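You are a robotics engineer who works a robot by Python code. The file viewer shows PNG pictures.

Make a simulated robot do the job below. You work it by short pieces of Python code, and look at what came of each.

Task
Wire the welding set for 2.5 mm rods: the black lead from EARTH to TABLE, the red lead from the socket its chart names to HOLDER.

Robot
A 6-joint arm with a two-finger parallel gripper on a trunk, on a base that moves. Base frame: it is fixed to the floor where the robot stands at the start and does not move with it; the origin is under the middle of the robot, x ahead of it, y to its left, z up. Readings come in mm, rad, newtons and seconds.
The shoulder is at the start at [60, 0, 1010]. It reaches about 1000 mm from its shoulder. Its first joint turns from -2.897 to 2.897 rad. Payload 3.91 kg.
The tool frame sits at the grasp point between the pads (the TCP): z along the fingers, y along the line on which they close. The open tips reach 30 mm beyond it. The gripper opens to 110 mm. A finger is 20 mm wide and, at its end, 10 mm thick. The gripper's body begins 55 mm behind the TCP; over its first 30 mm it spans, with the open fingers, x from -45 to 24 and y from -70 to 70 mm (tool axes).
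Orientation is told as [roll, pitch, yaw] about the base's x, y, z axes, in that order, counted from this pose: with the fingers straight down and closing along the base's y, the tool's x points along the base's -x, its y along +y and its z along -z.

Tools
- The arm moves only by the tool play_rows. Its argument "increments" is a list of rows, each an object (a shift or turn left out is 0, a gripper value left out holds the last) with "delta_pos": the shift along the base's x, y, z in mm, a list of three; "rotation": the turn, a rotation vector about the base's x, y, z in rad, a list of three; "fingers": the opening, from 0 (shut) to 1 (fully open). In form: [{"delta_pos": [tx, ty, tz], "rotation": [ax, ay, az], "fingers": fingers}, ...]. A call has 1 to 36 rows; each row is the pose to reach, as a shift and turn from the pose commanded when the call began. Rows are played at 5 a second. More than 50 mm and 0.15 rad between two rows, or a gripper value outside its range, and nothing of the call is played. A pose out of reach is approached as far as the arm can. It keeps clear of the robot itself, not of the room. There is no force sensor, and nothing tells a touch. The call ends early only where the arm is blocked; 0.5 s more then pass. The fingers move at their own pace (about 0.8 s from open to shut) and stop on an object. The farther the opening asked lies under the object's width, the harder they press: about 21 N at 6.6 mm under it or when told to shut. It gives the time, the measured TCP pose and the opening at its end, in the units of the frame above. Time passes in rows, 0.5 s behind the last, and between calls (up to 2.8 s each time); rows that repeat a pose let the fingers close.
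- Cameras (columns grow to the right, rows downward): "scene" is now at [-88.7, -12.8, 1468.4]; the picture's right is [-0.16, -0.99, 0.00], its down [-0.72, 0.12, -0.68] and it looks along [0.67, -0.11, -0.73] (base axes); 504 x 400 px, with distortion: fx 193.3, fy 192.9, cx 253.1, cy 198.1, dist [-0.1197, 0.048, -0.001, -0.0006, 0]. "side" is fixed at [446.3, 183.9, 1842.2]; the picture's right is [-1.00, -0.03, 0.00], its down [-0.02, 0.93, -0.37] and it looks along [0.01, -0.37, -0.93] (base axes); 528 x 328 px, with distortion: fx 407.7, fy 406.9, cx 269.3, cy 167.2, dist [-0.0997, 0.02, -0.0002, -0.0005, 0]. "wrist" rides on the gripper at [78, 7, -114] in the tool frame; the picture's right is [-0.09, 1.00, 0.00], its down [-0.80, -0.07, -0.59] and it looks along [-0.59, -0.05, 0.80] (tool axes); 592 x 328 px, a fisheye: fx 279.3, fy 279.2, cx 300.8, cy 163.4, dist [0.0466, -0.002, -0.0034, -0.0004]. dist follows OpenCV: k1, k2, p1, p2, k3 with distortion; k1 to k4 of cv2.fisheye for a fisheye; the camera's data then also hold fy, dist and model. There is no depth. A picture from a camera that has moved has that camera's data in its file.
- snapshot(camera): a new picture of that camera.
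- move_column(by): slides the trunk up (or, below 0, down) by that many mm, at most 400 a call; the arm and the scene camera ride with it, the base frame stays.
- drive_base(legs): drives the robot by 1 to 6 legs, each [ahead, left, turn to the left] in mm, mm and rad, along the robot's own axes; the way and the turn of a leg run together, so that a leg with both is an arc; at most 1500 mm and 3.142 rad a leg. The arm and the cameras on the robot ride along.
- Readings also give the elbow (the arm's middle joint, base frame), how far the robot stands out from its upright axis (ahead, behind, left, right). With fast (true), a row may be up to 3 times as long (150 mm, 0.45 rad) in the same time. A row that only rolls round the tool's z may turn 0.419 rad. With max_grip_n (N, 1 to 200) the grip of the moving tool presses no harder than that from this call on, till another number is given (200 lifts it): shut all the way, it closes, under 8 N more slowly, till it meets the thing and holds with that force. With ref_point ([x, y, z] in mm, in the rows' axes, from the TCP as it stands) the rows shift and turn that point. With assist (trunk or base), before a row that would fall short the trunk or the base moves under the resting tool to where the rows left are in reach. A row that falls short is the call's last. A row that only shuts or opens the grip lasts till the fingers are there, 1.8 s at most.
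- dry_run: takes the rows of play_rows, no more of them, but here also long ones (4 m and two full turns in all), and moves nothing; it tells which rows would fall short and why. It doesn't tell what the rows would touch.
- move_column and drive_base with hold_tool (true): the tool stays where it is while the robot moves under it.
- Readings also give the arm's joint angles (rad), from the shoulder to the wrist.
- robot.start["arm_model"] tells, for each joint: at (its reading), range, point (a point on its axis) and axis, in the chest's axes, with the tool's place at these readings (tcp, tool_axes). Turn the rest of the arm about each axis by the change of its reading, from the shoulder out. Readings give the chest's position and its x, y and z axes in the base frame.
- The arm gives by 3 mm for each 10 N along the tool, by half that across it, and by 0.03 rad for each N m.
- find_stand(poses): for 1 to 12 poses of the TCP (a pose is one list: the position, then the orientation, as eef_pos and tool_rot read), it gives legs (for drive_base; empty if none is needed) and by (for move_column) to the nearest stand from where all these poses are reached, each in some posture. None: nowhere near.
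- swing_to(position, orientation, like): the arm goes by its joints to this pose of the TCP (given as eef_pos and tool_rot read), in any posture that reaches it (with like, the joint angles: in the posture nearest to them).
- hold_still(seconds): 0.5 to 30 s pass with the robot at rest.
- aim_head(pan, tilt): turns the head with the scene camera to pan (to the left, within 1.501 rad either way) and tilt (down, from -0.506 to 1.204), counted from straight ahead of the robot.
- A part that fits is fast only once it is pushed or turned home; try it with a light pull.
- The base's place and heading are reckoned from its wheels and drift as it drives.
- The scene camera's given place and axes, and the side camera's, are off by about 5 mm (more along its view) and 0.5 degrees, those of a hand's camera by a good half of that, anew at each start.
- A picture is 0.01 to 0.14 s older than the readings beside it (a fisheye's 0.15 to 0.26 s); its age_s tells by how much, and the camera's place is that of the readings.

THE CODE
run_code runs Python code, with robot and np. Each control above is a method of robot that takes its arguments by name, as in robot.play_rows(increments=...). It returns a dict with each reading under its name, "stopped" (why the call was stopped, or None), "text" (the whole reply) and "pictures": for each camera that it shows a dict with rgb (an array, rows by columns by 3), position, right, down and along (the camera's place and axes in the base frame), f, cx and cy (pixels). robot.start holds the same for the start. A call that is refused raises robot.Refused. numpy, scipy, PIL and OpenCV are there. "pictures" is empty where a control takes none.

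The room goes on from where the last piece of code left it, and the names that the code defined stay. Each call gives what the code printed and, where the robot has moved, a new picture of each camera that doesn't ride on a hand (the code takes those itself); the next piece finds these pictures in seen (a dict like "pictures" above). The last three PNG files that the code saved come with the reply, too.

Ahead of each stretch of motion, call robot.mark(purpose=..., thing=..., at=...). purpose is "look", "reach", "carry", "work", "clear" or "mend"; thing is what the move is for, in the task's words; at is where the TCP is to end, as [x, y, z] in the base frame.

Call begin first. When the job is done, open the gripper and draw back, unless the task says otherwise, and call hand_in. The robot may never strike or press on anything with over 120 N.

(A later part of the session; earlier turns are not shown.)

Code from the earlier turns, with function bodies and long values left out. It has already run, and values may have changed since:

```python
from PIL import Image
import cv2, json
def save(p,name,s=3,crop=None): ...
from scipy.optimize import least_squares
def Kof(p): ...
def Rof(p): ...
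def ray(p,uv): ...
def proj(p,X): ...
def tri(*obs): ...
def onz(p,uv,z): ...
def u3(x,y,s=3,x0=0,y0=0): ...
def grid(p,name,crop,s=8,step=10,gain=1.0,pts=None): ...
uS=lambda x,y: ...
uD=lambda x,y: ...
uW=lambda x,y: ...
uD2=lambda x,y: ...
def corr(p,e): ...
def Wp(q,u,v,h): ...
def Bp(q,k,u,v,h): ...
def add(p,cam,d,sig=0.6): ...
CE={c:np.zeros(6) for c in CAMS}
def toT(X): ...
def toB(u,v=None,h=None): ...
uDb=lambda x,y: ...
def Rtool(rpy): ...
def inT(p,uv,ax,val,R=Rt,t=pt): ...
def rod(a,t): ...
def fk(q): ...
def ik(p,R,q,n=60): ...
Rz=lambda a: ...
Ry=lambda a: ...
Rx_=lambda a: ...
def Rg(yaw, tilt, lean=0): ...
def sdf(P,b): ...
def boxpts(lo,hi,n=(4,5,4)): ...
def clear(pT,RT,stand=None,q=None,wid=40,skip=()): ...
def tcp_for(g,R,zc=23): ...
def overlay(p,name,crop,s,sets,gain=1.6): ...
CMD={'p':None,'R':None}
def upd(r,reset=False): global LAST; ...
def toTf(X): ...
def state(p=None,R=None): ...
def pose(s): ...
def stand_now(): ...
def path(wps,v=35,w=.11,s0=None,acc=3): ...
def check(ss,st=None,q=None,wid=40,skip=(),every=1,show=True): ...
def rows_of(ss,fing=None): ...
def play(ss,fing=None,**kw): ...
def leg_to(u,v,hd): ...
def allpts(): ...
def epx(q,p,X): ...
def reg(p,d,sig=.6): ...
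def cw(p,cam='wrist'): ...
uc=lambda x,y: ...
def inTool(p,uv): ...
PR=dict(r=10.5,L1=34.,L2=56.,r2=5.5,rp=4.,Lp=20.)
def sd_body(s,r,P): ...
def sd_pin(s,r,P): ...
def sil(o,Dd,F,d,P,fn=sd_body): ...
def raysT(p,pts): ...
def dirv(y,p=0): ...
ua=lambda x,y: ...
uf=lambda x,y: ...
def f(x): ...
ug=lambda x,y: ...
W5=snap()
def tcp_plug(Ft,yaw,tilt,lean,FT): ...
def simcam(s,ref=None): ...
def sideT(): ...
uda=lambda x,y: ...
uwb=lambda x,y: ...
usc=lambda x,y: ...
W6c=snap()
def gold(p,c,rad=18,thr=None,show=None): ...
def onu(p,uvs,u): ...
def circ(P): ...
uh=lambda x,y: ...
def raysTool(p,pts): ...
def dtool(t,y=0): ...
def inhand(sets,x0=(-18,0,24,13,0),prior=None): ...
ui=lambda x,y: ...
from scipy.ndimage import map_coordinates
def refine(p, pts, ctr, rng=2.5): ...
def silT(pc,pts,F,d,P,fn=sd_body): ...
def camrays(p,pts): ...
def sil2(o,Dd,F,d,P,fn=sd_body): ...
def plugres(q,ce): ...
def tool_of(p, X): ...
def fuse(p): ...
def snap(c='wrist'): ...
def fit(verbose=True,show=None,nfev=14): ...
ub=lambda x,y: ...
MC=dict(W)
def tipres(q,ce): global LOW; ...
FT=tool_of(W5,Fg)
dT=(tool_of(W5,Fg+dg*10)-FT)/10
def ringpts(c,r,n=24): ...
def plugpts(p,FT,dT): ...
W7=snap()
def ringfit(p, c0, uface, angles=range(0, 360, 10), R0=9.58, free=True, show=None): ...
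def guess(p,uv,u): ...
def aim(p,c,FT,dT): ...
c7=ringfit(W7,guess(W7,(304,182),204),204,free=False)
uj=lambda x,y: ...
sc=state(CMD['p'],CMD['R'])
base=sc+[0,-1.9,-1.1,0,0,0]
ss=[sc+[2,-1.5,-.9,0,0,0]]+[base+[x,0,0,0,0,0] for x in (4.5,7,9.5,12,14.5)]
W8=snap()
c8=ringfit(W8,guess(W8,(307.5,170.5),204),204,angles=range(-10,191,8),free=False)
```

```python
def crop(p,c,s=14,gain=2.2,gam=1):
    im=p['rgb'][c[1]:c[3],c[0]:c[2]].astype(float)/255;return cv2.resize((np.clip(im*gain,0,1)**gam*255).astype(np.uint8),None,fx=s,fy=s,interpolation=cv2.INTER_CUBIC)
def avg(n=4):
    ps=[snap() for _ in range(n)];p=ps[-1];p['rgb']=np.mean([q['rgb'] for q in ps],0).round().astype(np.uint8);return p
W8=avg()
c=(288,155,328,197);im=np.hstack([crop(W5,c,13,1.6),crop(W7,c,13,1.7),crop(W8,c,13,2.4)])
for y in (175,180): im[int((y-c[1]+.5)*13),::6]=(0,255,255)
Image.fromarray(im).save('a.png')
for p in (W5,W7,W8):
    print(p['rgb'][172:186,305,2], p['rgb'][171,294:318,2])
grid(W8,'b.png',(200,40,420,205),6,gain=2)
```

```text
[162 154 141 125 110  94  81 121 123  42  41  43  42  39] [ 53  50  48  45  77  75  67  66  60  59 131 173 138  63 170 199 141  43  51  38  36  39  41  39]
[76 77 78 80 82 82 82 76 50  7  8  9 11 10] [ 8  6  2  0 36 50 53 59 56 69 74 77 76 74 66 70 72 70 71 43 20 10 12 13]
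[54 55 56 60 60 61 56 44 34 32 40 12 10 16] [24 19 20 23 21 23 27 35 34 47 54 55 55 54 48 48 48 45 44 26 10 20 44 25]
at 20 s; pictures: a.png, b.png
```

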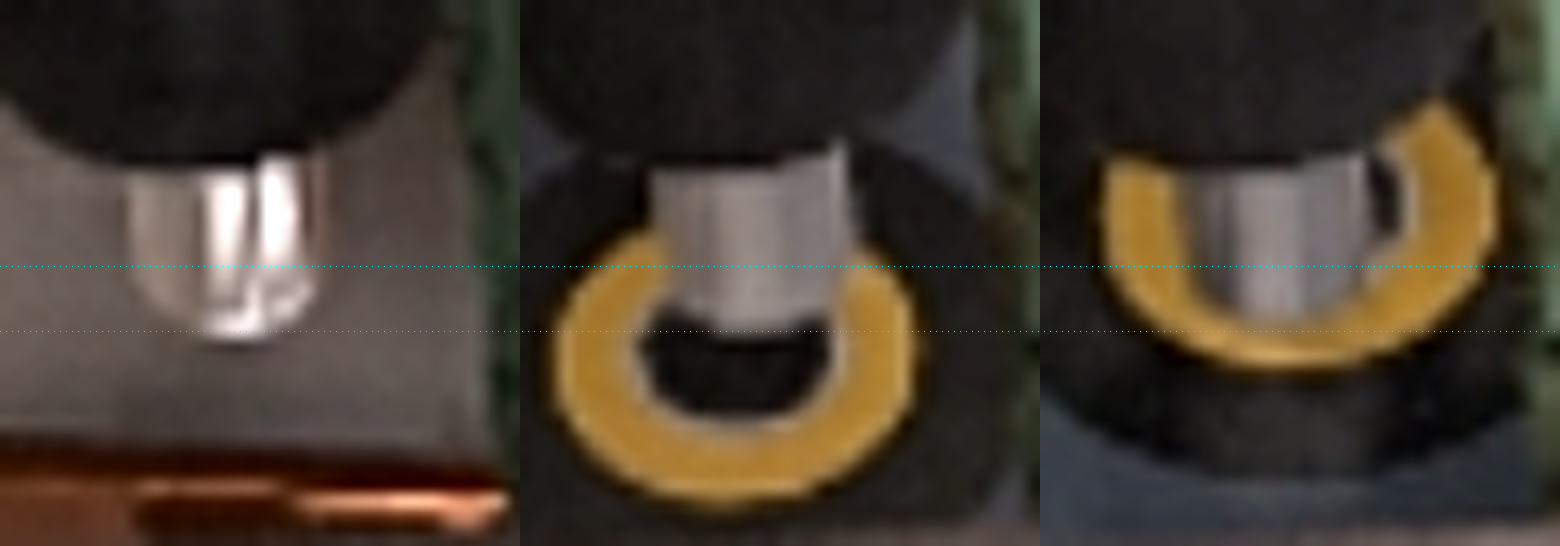

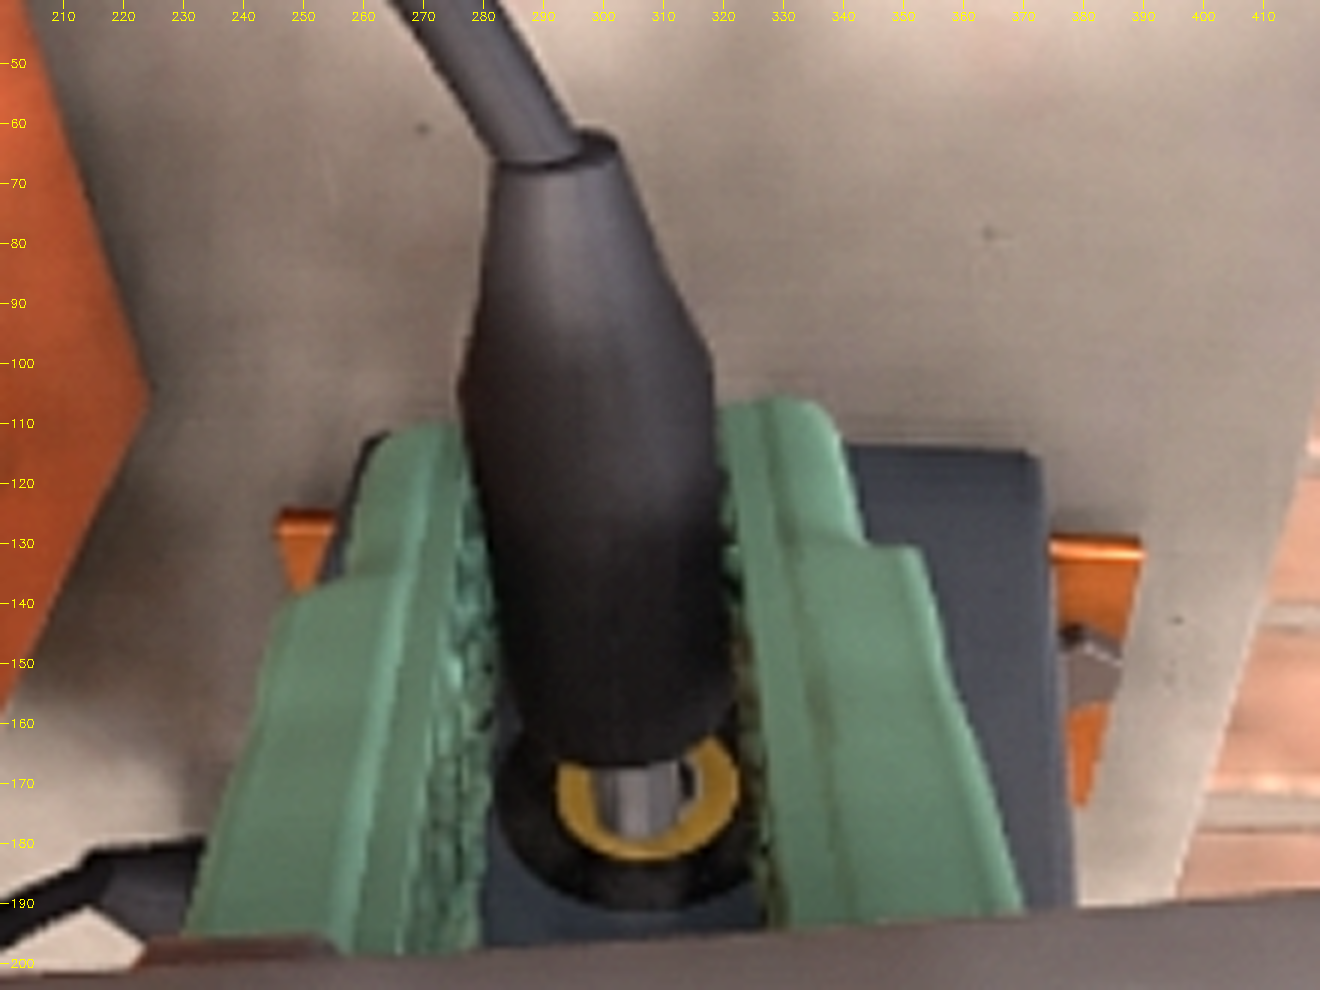

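```python
cp=onu(W8,[(305.4,173.4)],c8[0])[0];off=c8-cp;print(off.round(2))
sc=state(CMD['p'],CMD['R']);base=sc+[0,off[1]*.8,off[2]*.9,0,0,0]
ss=[base+[x,0,0,0,0,0] for x in (.5,2.5,5,7.5,10,12.5)]
play(ss)
_=snap();W9=avg(2);grid(W9,'b.png',(200,40,420,205),6,gain=2,pts=plugpts(W9,FT,dT))
```

```text
[ 0.    1.05 -2.28]
t 21.7 stopped None state [173.  371.2  72.4   0.2  11.8  -8.2] err [-6.9 -1.5 -1.3  0.2 -0.9 -0.2] w 20.7 q [-0.634, 0.965, 0.0, 1.702, -0.565, 0.45, 1.124] chest [139.9, 30.8, 1114.5]
at 22 s; pictures: scene, side, b.png
```

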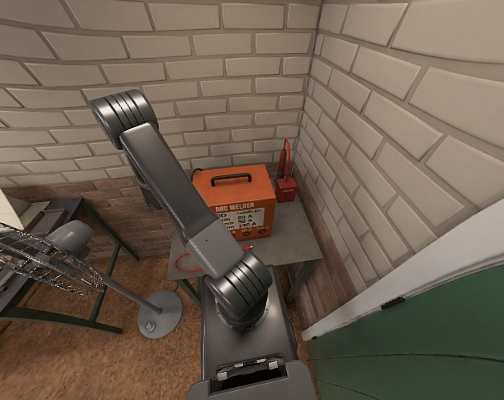

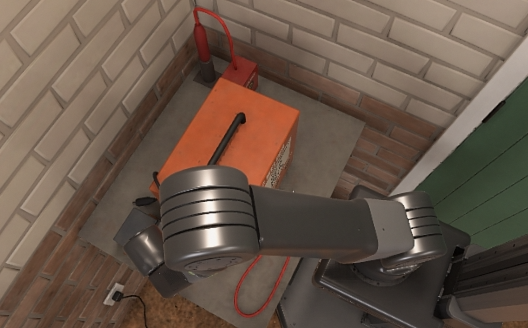

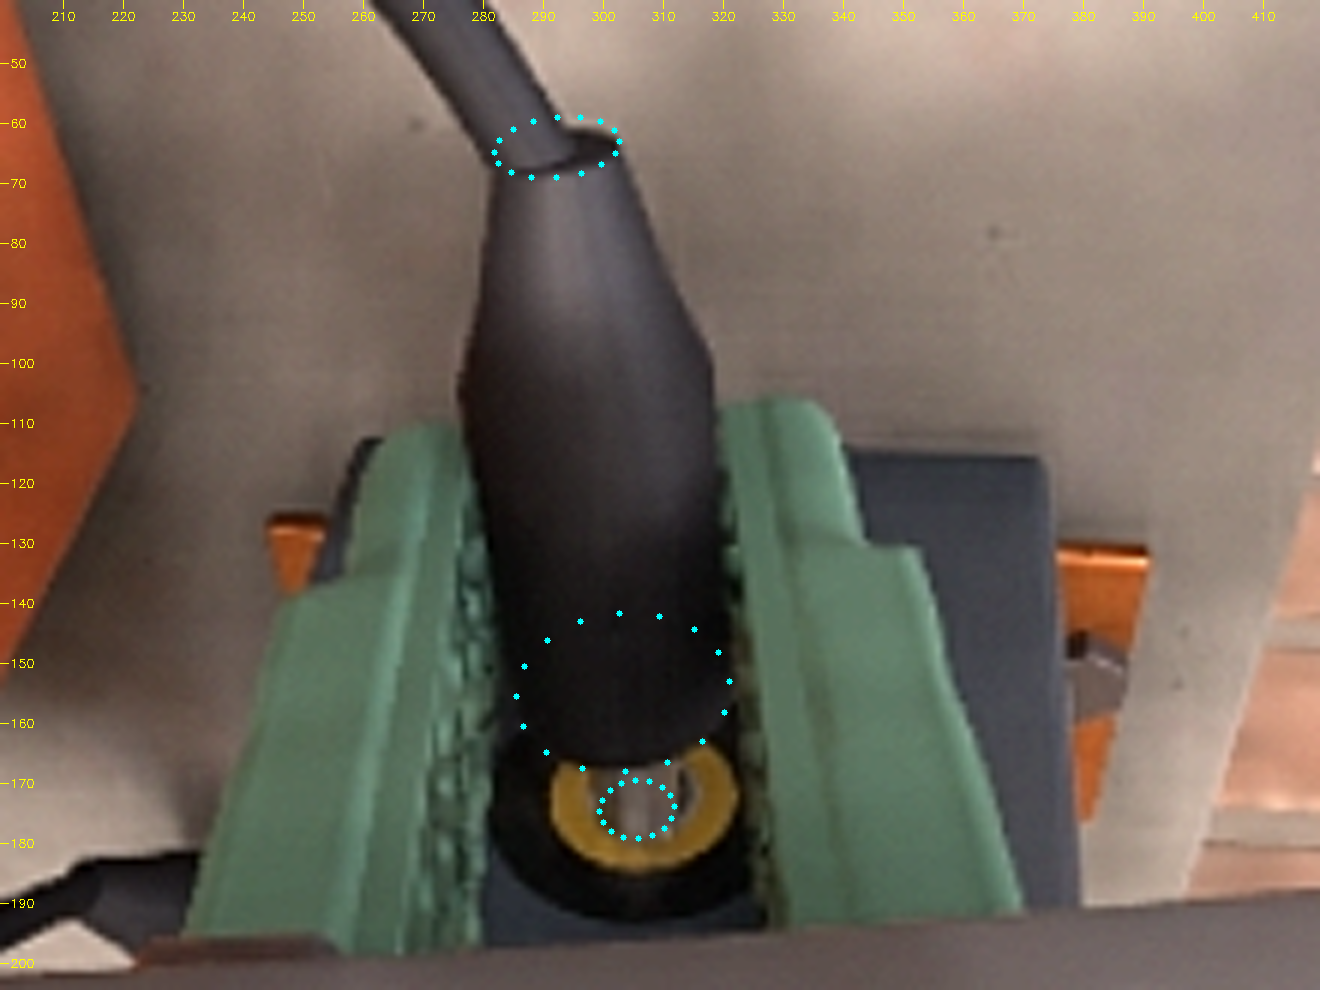

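```python
W9=avg(3)
c9=ringfit(W9,guess(W9,(306.5,172.3),204),204,angles=range(-10,191,8));e=aim(W9,c9,FT,dT)
c9f=ringfit(W9,guess(W9,(306.5,172.3),204),204,angles=range(-10,191,8),free=False);e=aim(W9,c9f,FT,dT)
c=(284,152,330,197);im=np.hstack([crop(W7,c,12,1.7),crop(W8,c,12,2.4),crop(W9,c,12,2.4)])
for y in (175,180): im[int((y-c[1]+.5)*12),::6]=(0,255,255)
Image.fromarray(im).save('a.png')
for p in (W7,W8,W9): print(state(p['tcp'],p['Rt']).round(1),p['rgb'][172:186,305,2],p['rgb'][163:171,305,2])
```

```text
ring [206.93 370.33  58.05] 26 rms 0.13 px [306.8 171.9]
tip [217.5 368.4  52.4] socket - tip [-10.5   2.    5.7] plug yaw,pitch [ 0.2 -0.8]
ring [204.   370.79  60.17] 26 rms 0.19 px [306.8 171.6]
tip [217.5 368.4  52.4] socket - tip [-13.5   2.4   7.8] plug yaw,pitch [ 0.2 -0.8]
[152.  373.6  78.4  -0.2  12.6  -8.1] [76 77 78 80 82 82 82 76 50  7  8  9 11 10] [13 14 13 11  8 56 76 76]
[166.1 370.6  75.4  -0.1  12.7  -8.1] [54 55 56 60 60 61 56 44 34 32 40 12 10 16] [12 13 13 10  9 40 55 56]
[173.5 371.1  71.8   0.1  11.8  -8.2] [46 46 48 52 54 55 50 40 30 28 30 31 26 19] [14 13 13 11  9 36 47 46]
at 22 s; pictures: a.png
```

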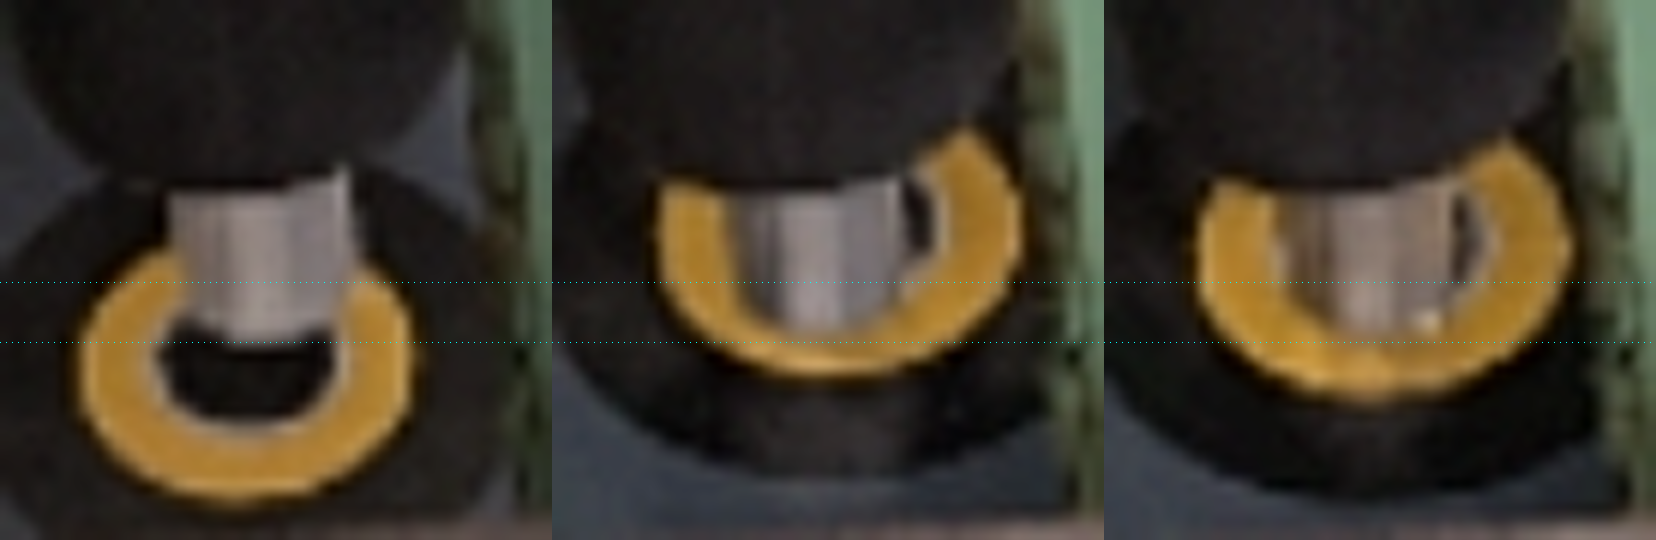

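```python
camp=corr(MC,CE['wrist'])['position'];s9=state(W9['tcp'],W9['Rt']);cu=(s9[:3]+Rg(*s9[3:])@camp)[0]
k=(c9[0]+.6-cu)/(217.5-cu);print('scale',k)
PR0=dict(PR);FT0=FT.copy()
FT=camp+(FT0-camp)*k;PR.update({n:PR0[n]*k for n in PR});print(FT.round(1),{n:round(v,1) for n,v in PR.items()})
for p,c in ((W7,np.array([205.27,368.63,57.78])),(W8,np.array([202.89,369.66,58.44])),(W9,c9)): aim(p,c,FT,dT)
print(sc,state(CMD['p'],CMD['R']))
```

```text
scale 0.9296922216061645
[-12.9   0.3  14.2] {'r': np.float64(10.2), 'L1': np.float64(34.1), 'L2': np.float64(56.9), 'r2': np.float64(4.4), 'rp': np.float64(4.2), 'Lp': np.float64(18.5)}
tip [186.1 372.3  67.3] socket - tip [19.2 -3.7 -9.5] plug yaw,pitch [ 0.  -0.1]
tip [200.2 369.4  64.4] socket - tip [ 2.7  0.2 -5.9] plug yaw,pitch [ 0.2 -0. ]
tip [207.5 369.9  60.3] socket - tip [-0.6  0.4 -2.3] plug yaw,pitch [ 0.2 -0.8]
[167.34595507 371.82265701  75.7514861   -0.          12.7         -8.        ] [179.84595507 372.66395158  73.6967349   -0.          12.7         -8.        ]
at 22 s; pictures: none, as the robot has not moved
```

```python
robot.mark(purpose='mend',thing='black lead into TABLE',at=toB(168,372.1,69.9).round().tolist())
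o=[0,12.7,-8]
play([np.r_[174,372.5,73.2,o],np.r_[168.5,372.3,71.8,o],np.r_[167.5,372.1,69.9,o]])
_=snap();W10=avg(3)
c10=ringfit(W10,guess(W10,(306,177),204),204,angles=range(-20,201,8));e=aim(W10,c10,FT,dT)
c=(284,152,330,197);im=np.hstack([crop(W8,c,12,2.4),crop(W9,c,12,2.4),crop(W10,c,12,2.4)])
for y in (175,180): im[int((y-c[1]+.5)*12),::6]=(0,255,255)
Image.fromarray(im).save('a.png');grid(W10,'b.png',(200,40,420,205),6,gain=2,pts=plugpts(W10,FT,dT))
```

```text
t 23.3 stopped None state [167.6 370.9  70.3  -0.1  12.6  -8.2] err [ 0.1 -1.2  0.4 -0.1 -0.1 -0.2] w 20.8 q [-0.641, 0.965, 0.0, 1.735, -0.634, 0.421, 1.203] chest [140.7, 30.5, 1114.9]
ring [204.76 370.1   58.01] 28 rms 0.15 px [306.2 177.3]
tip [202.  370.1  58.7] socket - tip [ 2.8  0.  -0.7] plug yaw,pitch [ 0.1 -0.1]
at 23 s; pictures: scene, side, a.png, b.png
```

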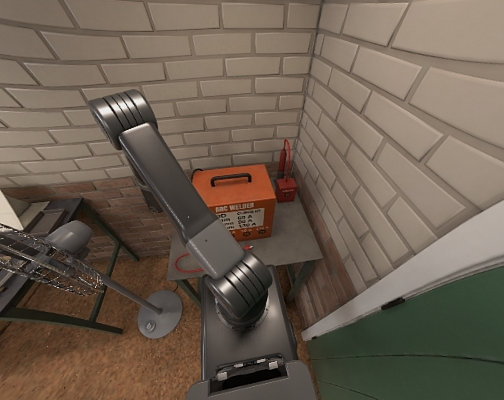

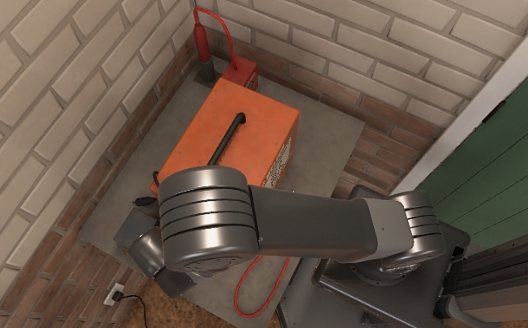

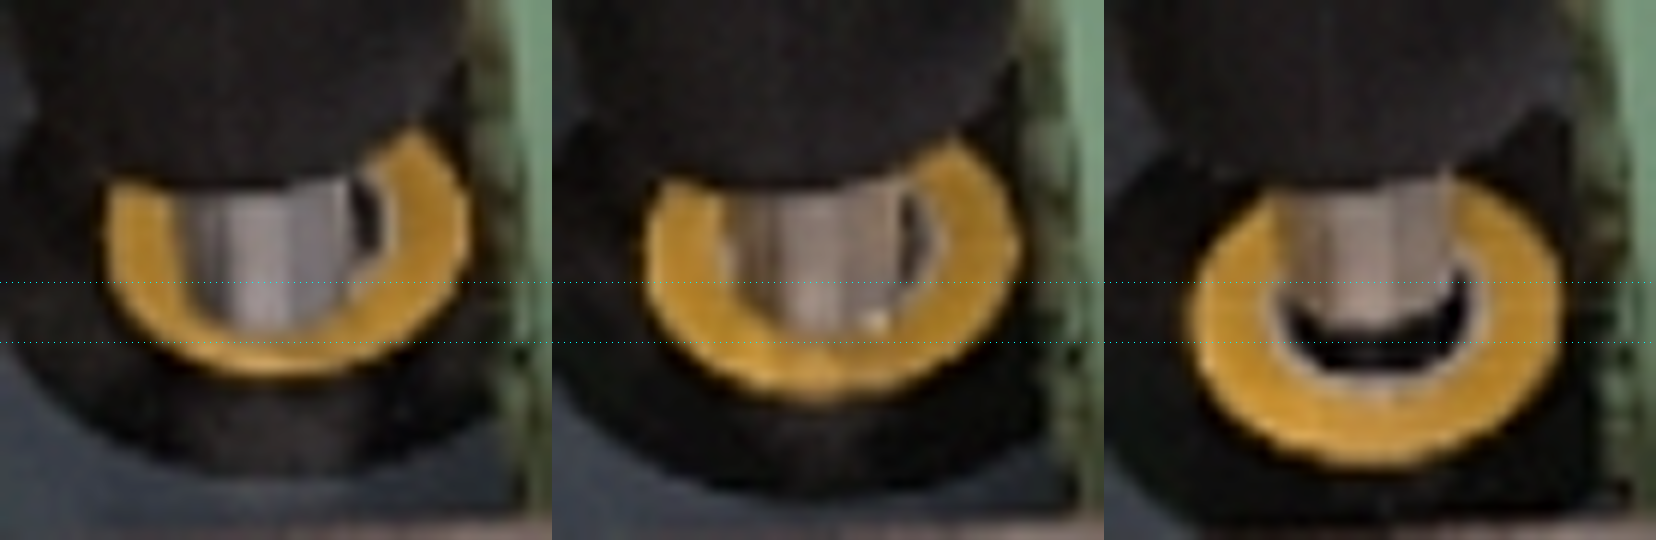

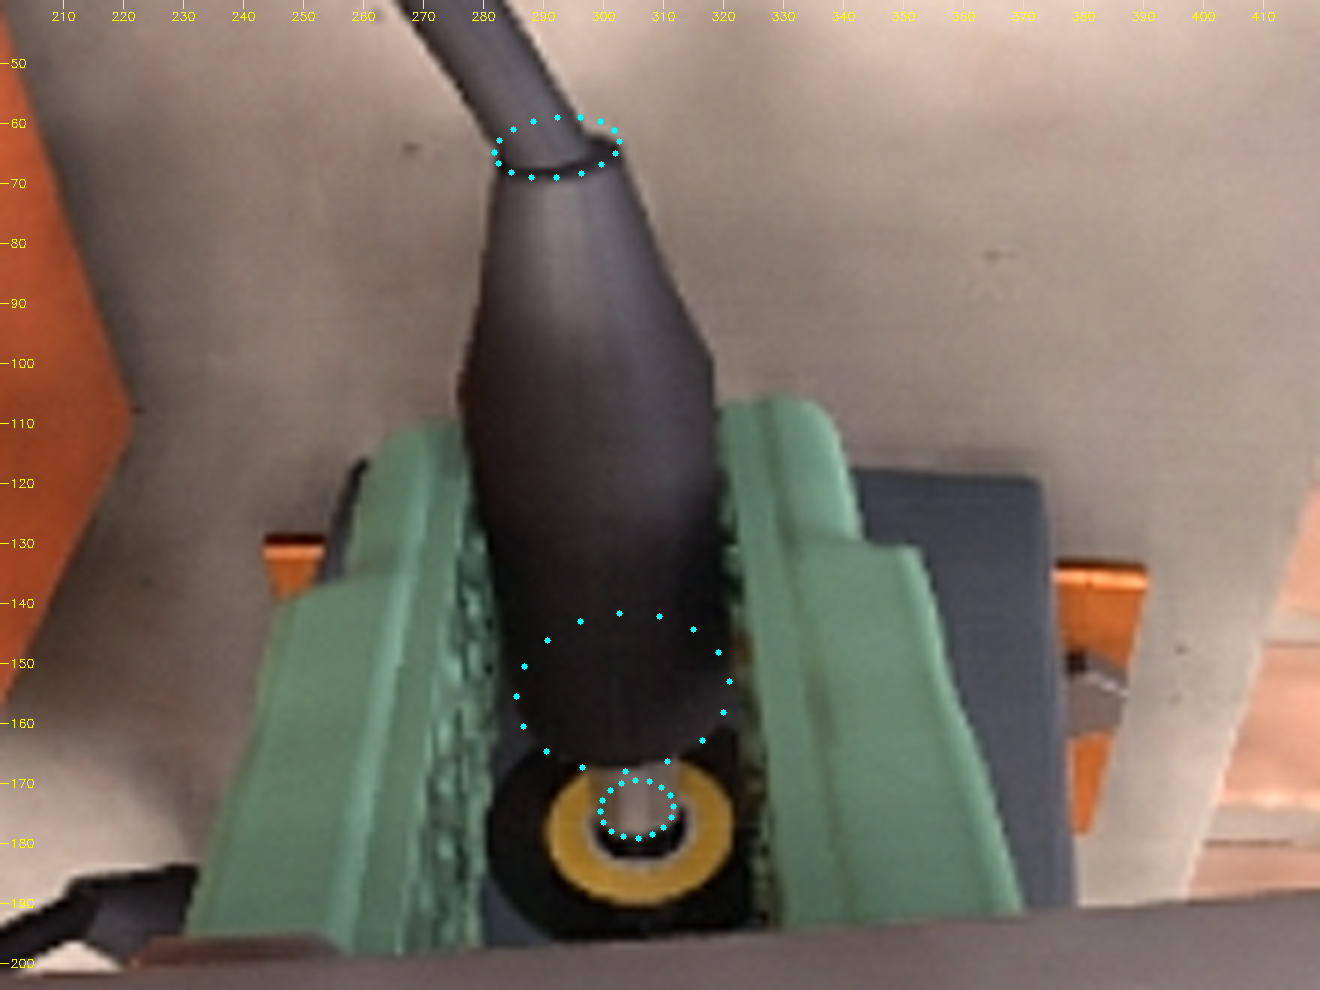

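```python
def edge(p,a,b,n=81,wd=1.0):
    g=p['rgb'].astype(float)@[.3,.59,.11];a=np.array(a,float);b=np.array(b,float);t=np.linspace(0,1,n);d=(b-a)/np.linalg.norm(b-a);tn=np.array([-d[1],d[0]])
    v=np.mean([map_coordinates(g,[a[1]+t*(b-a)[1]+k*tn[1],a[0]+t*(b-a)[0]+k*tn[0]],order=3) for k in(-wd,0,wd)],0);gr=np.abs(np.gradient(v));i=np.argmax(gr[2:-2])+2
    w=gr[max(i-6,0):i+7];return (a+(b-a)*np.sum(t[max(i-6,0):i+7]*w)/w.sum())
for n,p in dict(W6=W6c,W7=W7,W8=W8,W9=W9,W10=W10).items():
    print(n,'rear top',edge(p,(300,58),(300,64))[1].round(2),'front',edge(p,(305,163),(305,171))[1].round(2),'sh L',edge(p,(272,102),(280,102))[0].round(2),'sh R',edge(p,(314,102),(322,102))[0].round(2),'cone R',edge(p,(305,85),(316,85))[0].round(2),'cone L',edge(p,(275,85),(284,85))[0].round(2),'tip',edge(p,(305,175),(305,182))[1].round(2))
c=(272,52,312,80);im=np.hstack([crop(p,c,10,1.6) for p in (W7,W8,W9,W10)])
for y in (62,67): im[int((y-c[1]+.5)*10),::6]=(0,255,255)
c=(284,160,324,195);im2=np.hstack([crop(p,c,10,g) for p,g in ((W7,2),(W8,2.8),(W9,2.8),(W10,2.8))])
Image.fromarray(np.vstack([im,im2])).save('a.png')
```

```text
W6 rear top 61.6 front 167.62 sh L 275.69 sh R 318.51 cone R 311.17 cone L 279.5 tip 175.33
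W7 rear top 61.6 front 167.62 sh L 275.71 sh R 318.49 cone R 311.17 cone L 279.49 tip 180.34
W8 rear top 61.6 front 167.62 sh L 275.92 sh R 318.51 cone R 311.15 cone L 279.5 tip 181.1
W9 rear top 61.6 front 167.61 sh L 276.01 sh R 318.53 cone R 311.33 cone L 279.5 tip 180.86
W10 rear top 62.05 front 167.6 sh L 276.01 sh R 318.53 cone R 311.44 cone L 279.52 tip 178.77
at 23 s; pictures: a.png
```

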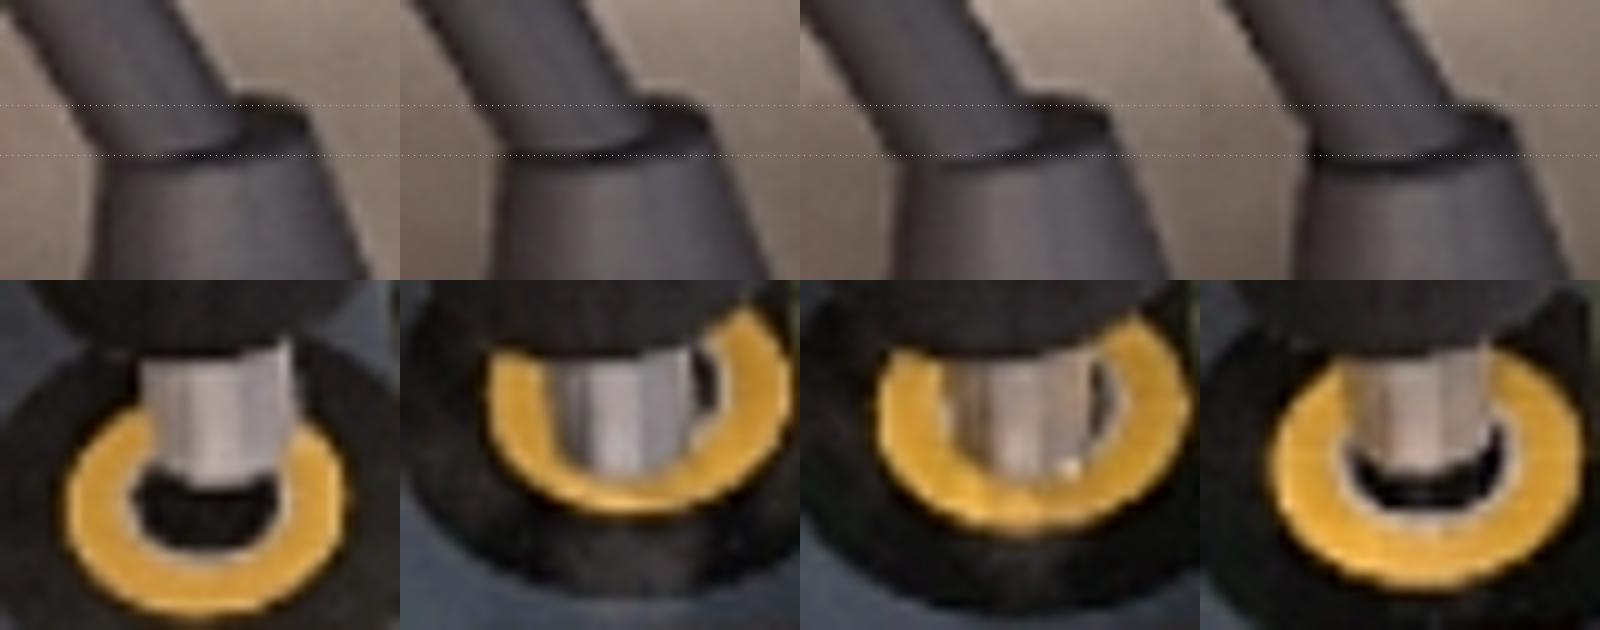

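```python
robot.mark(purpose='work',thing='black lead into TABLE',at=toB(190,372.1,70).round().tolist())
play([np.r_[167.5+x,372.1,70.0,o] for x in (2,4.5,7,9)])
_=snap();W11=avg(2)
c11=ringfit(W11,guess(W11,(305.5,168),204),204,angles=range(0,181,8));e=aim(W11,c11,FT,dT)
grid(W11,'b.png',(240,90,380,205),8,gain=2.2)
```

```text
t 24.4 stopped None state [171.3 371.9  70.8  -0.2  12.4  -8.2] err [-5.2 -0.2  0.8 -0.2 -0.3 -0.2] w 20.8 q [-0.637, 0.967, 0.0, 1.714, -0.602, 0.436, 1.168] chest [138.4, 30.5, 1114.5]
ring [206.11 370.23  58.98] 23 rms 0.1 px [305.8 174.7]
tip [205.1 370.4  60.3] socket - tip [ 1.  -0.2 -1.3] plug yaw,pitch [ 0.  -0.3]
at 24 s; pictures: scene, side, b.png
```

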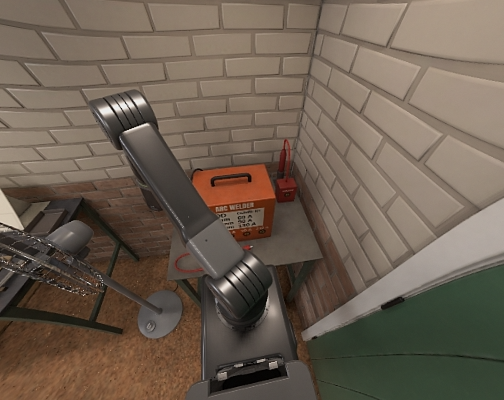

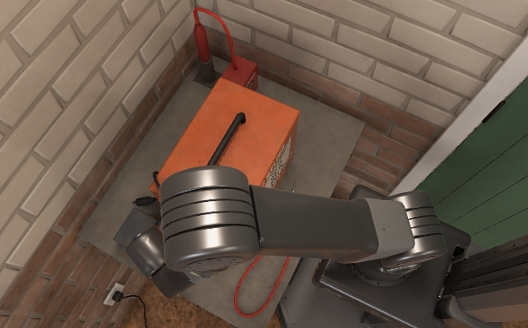

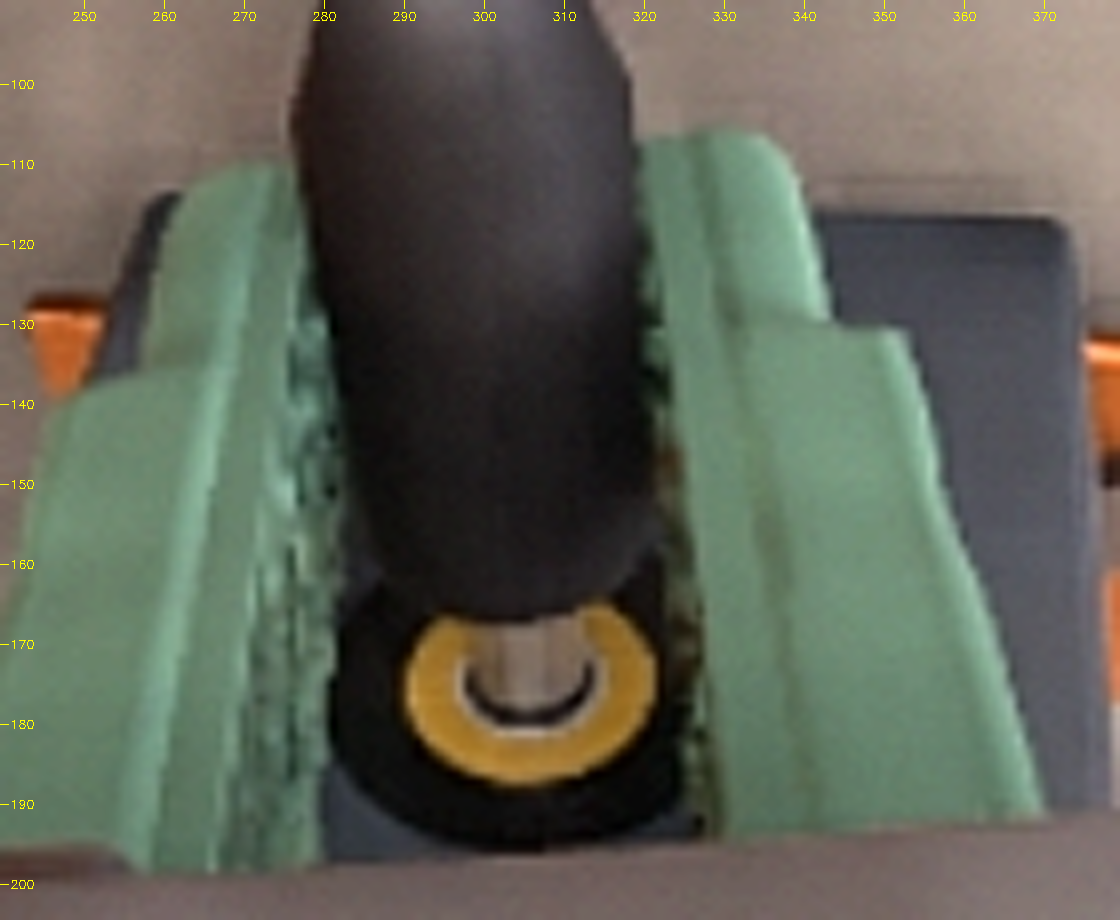

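```python
W11=avg(6)
for n,p in dict(W7=W7,W10=W10,W11=W11).items():
    print(n,'rear top',edge(p,(300,58),(300,65))[1].round(2),'front',edge(p,(305,163),(305,171))[1].round(2),'sh L',edge(p,(272,102),(280,102))[0].round(2),'sh R',edge(p,(314,102),(322,102))[0].round(2),'cone R',edge(p,(305,85),(316,85))[0].round(2),'cone L',edge(p,(275,85),(284,85))[0].round(2))
np.set_printoptions(linewidth=220)
for p in (W7,W10,W11): print((p['rgb'][164:186,295:316].astype(float)@[.3,.59,.11]).round().astype(int));print()
c=(272,52,312,80);im=np.hstack([crop(p,c,10,1.6) for p in (W7,W9,W10,W11)])
for y in (62,67): im[int((y-c[1]+.5)*10),::6]=(0,255,255)
c=(284,160,324,195);im2=np.hstack([crop(p,c,10,g) for p,g in ((W7,2),(W9,2.8),(W10,2.8),(W11,2.8))])
Image.fromarray(np.vstack([im,im2])).save('a.png')
D11=snap('side');grid(D11,'c.png',(100,140,240,310),6,gain=1.5)
```

```text
W7 rear top 61.59 front 167.62 sh L 275.71 sh R 318.49 cone R 311.17 cone L 279.49
W10 rear top 62.03 front 167.6 sh L 276.01 sh R 318.53 cone R 311.44 cone L 279.52
W11 rear top 62.02 front 167.6 sh L 276.11 sh R 318.52 cone R 311.32 cone L 279.54
[[12 11 12 11 13 14 17 15 16 17 15 16 17 17 16 18 17 18 19 24 27]
 [11 11 11 12 13 15 16 15 17 16 14 15 17 15 16 13 19 29 20 21 27]
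 [12 11 11 10 11 12 13 13 14 13 12 14 12 16 16 17 27 57 24 13 14]
 [20 19 11 11 10 11 11  9 11 11  9 12 16 35 48 57 67 78 24 11 13]
 [12 12  9 39 42 43 45 47 54 55 59 60 56 62 64 67 70 80 25 10 14]
 [10  8  8 45 56 57 65 66 75 80 80 79 75 70 70 70 70 78 34 18 12]
 [ 9  6  5 43 56 61 67 65 75 81 81 79 74 68 69 71 73 75 45 21 12]
 [ 8  7  8 44 58 59 64 61 74 79 81 80 77 68 70 73 72 74 45 22 11]
 [ 6 11 21 50 57 59 62 61 73 80 81 80 77 70 70 71 71 75 56 27 10]
 [23 49 59 64 60 58 62 60 71 79 82 79 79 71 70 72 71 72 60 29 11]
 [52 70 73 72 62 59 60 61 70 79 83 81 79 71 70 72 72 70 68 54 32]
 [75 73 72 75 65 60 61 60 69 79 85 82 79 71 71 72 71 69 77 79 59]
 [73 72 72 73 66 61 61 60 71 80 87 85 81 74 72 73 73 70 83 85 83]
 [72 73 75 74 64 59 63 63 71 81 87 82 82 77 76 77 74 73 78 80 81]
 [74 73 74 56 43 49 66 66 75 83 87 85 84 80 78 74 70 74 73 76 79]
 [73 75 71 34 21 25 38 47 70 79 80 77 75 68 52 41 48 73 73 75 77]
 [76 74 55 19 10  9 10 23 47 54 53 51 45 39 21 12 32 77 73 74 77]
 [75 69 28 10  7  9  8  8 10  9 10  8  7  7  6  8 26 82 78 77 76]
 [78 75 41 17  8 11 11 12 10 11 10  8 11 11  7  9 22 82 74 75 79]
 [77 77 59 20  7  9 11 10 11 13 11  9 12  9  8 15 40 82 76 76 79]
 [75 76 73 26  9  9 10  9  9 12 12 12 10  8  7 27 62 78 75 76 79]
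 [72 76 75 46 24 15  8  9 11 11 11 13 10 10 21 48 74 73 75 77 80]]

[[10 11 11 12 12 14 14 15 15 15 14 14 15 17 17 15 17 18 19 17 14]
 [10 11 10 12 12 13 13 14 14 14 15 15 16 16 15 16 17 23 17 10  6]
 [10  8 10 10 11 11 13 11 13 12 12 12 15 15 16 18 21 34 15  7  6]
 [ 4  5 14 17 15 12 12 13 13 12 13 17 29 32 38 42 42 48 39 30 19]
 [ 4 10 31 32 31 30 30 34 39 43 43 43 46 41 44 45 44 48 42 42 41]
 [14 32 48 40 39 38 41 43 50 54 54 54 51 45 45 45 44 46 42 46 52]
 [35 55 56 41 37 38 41 43 50 52 52 53 52 45 46 47 45 46 43 47 51]
 [58 58 53 41 37 39 42 37 48 51 53 53 52 45 47 49 47 46 45 46 49]
 [58 56 55 46 39 39 39 37 46 52 54 55 54 47 49 49 48 44 52 52 52]
 [55 54 55 46 40 37 38 36 45 51 54 55 55 49 49 50 48 46 52 55 56]
 [55 55 55 51 41 35 38 38 46 53 56 56 56 49 48 48 49 50 35 47 56]
 [55 55 56 52 40 36 37 38 48 55 59 58 57 48 47 49 50 52 16 37 55]
 [54 54 58 44 36 36 38 38 48 56 60 61 59 50 48 49 46 40 11 38 56]
 [57 58 59 42 25 26 42 40 50 59 62 62 60 53 51 48 35  9  2 34 56]
 [56 55 59 48 22  9 20 36 47 50 53 58 52 39 26 19 15  4  3 40 61]
 [55 55 56 55 26  3  6 20 25 26 28 32 26 19  9  5  7  2 13 47 64]
 [57 55 54 61 38 12  4  5  5  9 10 11  6  6  5  6  8  5 30 52 60]
 [57 56 56 64 54 34 11  3  4  8 14 14  8  7  6  9 14 17 52 58 53]
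 [58 57 57 57 63 61 44 10  6  9 12 12  9  7  7 17 40 56 57 56 56]
 [59 58 58 56 60 62 59 54 53 48 43 46 46 45 45 49 56 54 54 53 54]
 [63 63 61 60 61 62 65 65 65 60 59 62 63 56 57 59 60 56 54 55 54]
 [64 65 63 63 63 65 63 60 62 61 61 64 64 56 55 58 58 57 57 56 57]]

[[10 10 11 11 12 13 14 15 15 14 13 15 15 15 15 15 15 14 16 21 19]
 [ 8  9 10 11 12 13 13 14 15 14 13 14 15 14 14 13 15 21 25 30 29]
 [10 10  8 10 10 10 12 12 13 13 12 12 14 13 14 16 21 41 46 49 49]
 [33 33 23 20 14 10 10 11 12 11 11 16 31 33 41 47 46 50 42 44 48]
 [47 47 42 38 35 33 33 35 39 41 41 43 46 42 46 48 48 52 41 42 46]
 [52 50 51 45 43 43 43 44 51 52 53 54 52 47 48 48 48 51 43 44 47]
 [51 50 49 43 40 43 44 42 49 52 52 52 52 46 48 49 48 50 48 46 47]
 [53 52 50 42 40 42 42 39 48 50 51 52 52 47 48 50 48 46 49 46 45]
 [54 54 56 47 40 40 40 36 45 48 50 51 52 46 47 49 47 47 39 47 52]
 [53 54 61 37 34 37 38 35 43 48 52 52 52 46 46 48 47 45 21 42 55]
 [56 56 63 26 26 37 39 36 45 49 52 52 50 44 44 46 46 43 14 40 56]
 [57 58 63 19 21 34 39 37 45 51 53 52 50 43 45 46 45 32 16 42 57]
 [55 57 66 23 16 26 35 37 43 52 56 54 52 45 45 45 36 12 23 49 60]
 [58 57 65 48 22 14 29 39 45 53 57 54 53 47 42 28  8  6 41 53 54]
 [55 54 57 60 36 13 12 18 22 34 41 40 30 25 19 12 12 35 56 56 52]
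 [56 56 55 59 49 36 24  8  9 15 20 18 12  9 14 23 36 57 57 54 51]
 [57 56 57 53 58 58 46 27 24 26 27 26 25 23 33 44 53 61 54 51 51]
 [58 57 55 54 55 58 61 68 66 68 71 70 69 60 62 59 51 53 52 51 52]
 [61 59 57 56 56 59 61 60 58 57 57 58 58 54 56 56 53 53 53 53 55]
 [58 61 58 57 56 58 59 56 55 54 53 54 56 55 56 55 55 55 56 56 57]
 [38 53 61 61 61 60 60 58 56 56 56 57 58 57 57 57 56 56 58 53 41]
 [15 32 48 56 61 63 63 60 60 60 59 61 59 59 59 58 58 55 45 33 19]]
at 24 s; pictures: a.png, c.png
```

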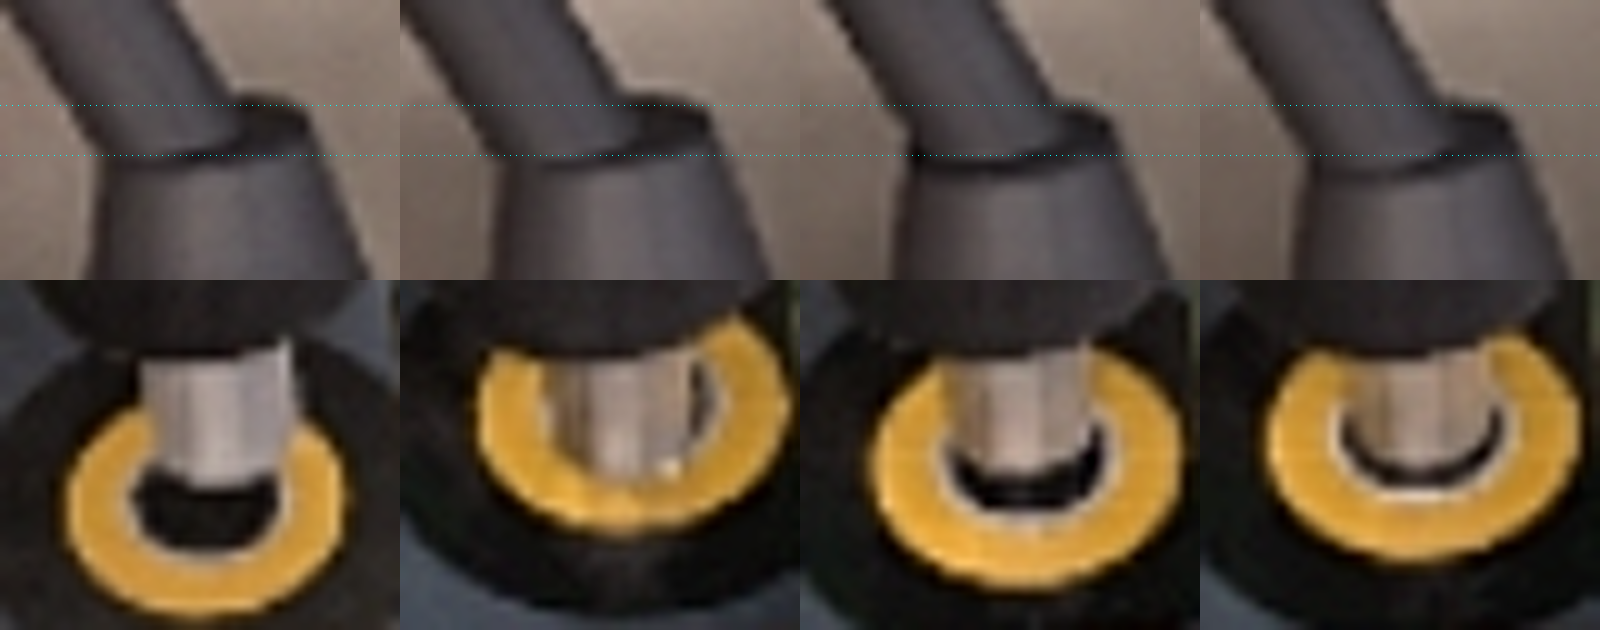

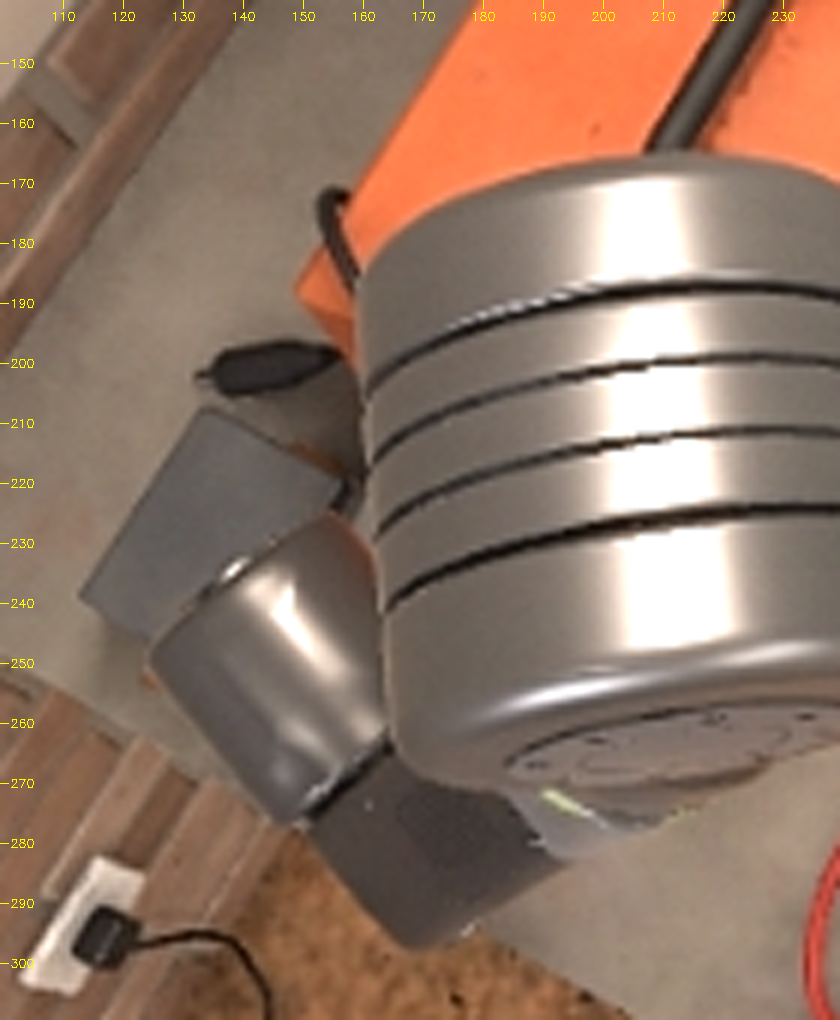

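```python
W6a=W6c
def autosil(p,F,d,P,ss_,skip=lambda uv:False,rng=2.2,pc=None):
    # snap model silhouette samples to image edges (tool frame)
    pc=pc or corr(MC,CE['wrist']);o=pc['position'];out=[]
    for s in ss_:
        c=F-d*s;r=np.interp(s,[0,P['L1'],P['L2']],[P['r'],P['r'],P['r2']]);n=np.cross(d,c-o);n/=np.linalg.norm(n)
        for sg in(-1,1):
            a=proj(pc,c+sg*n*r);b=proj(pc,c);u=(a-b)/np.linalg.norm(a-b);q=edge(p,a-u*rng,a+u*rng,wd=.8)
            if not skip(q): out.append(q)
    return out
grid(W6c,'a.png',(268,52,330,186),9,gain=2.2)
grid(W6c,'b.png',(274,52,312,76),28,gain=2.2,step=2)
grid(W6c,'c.png',(276,135,330,186),20,gain=2.2,step=5)
```

```text
at 24 s; pictures: a.png, b.png, c.png
```

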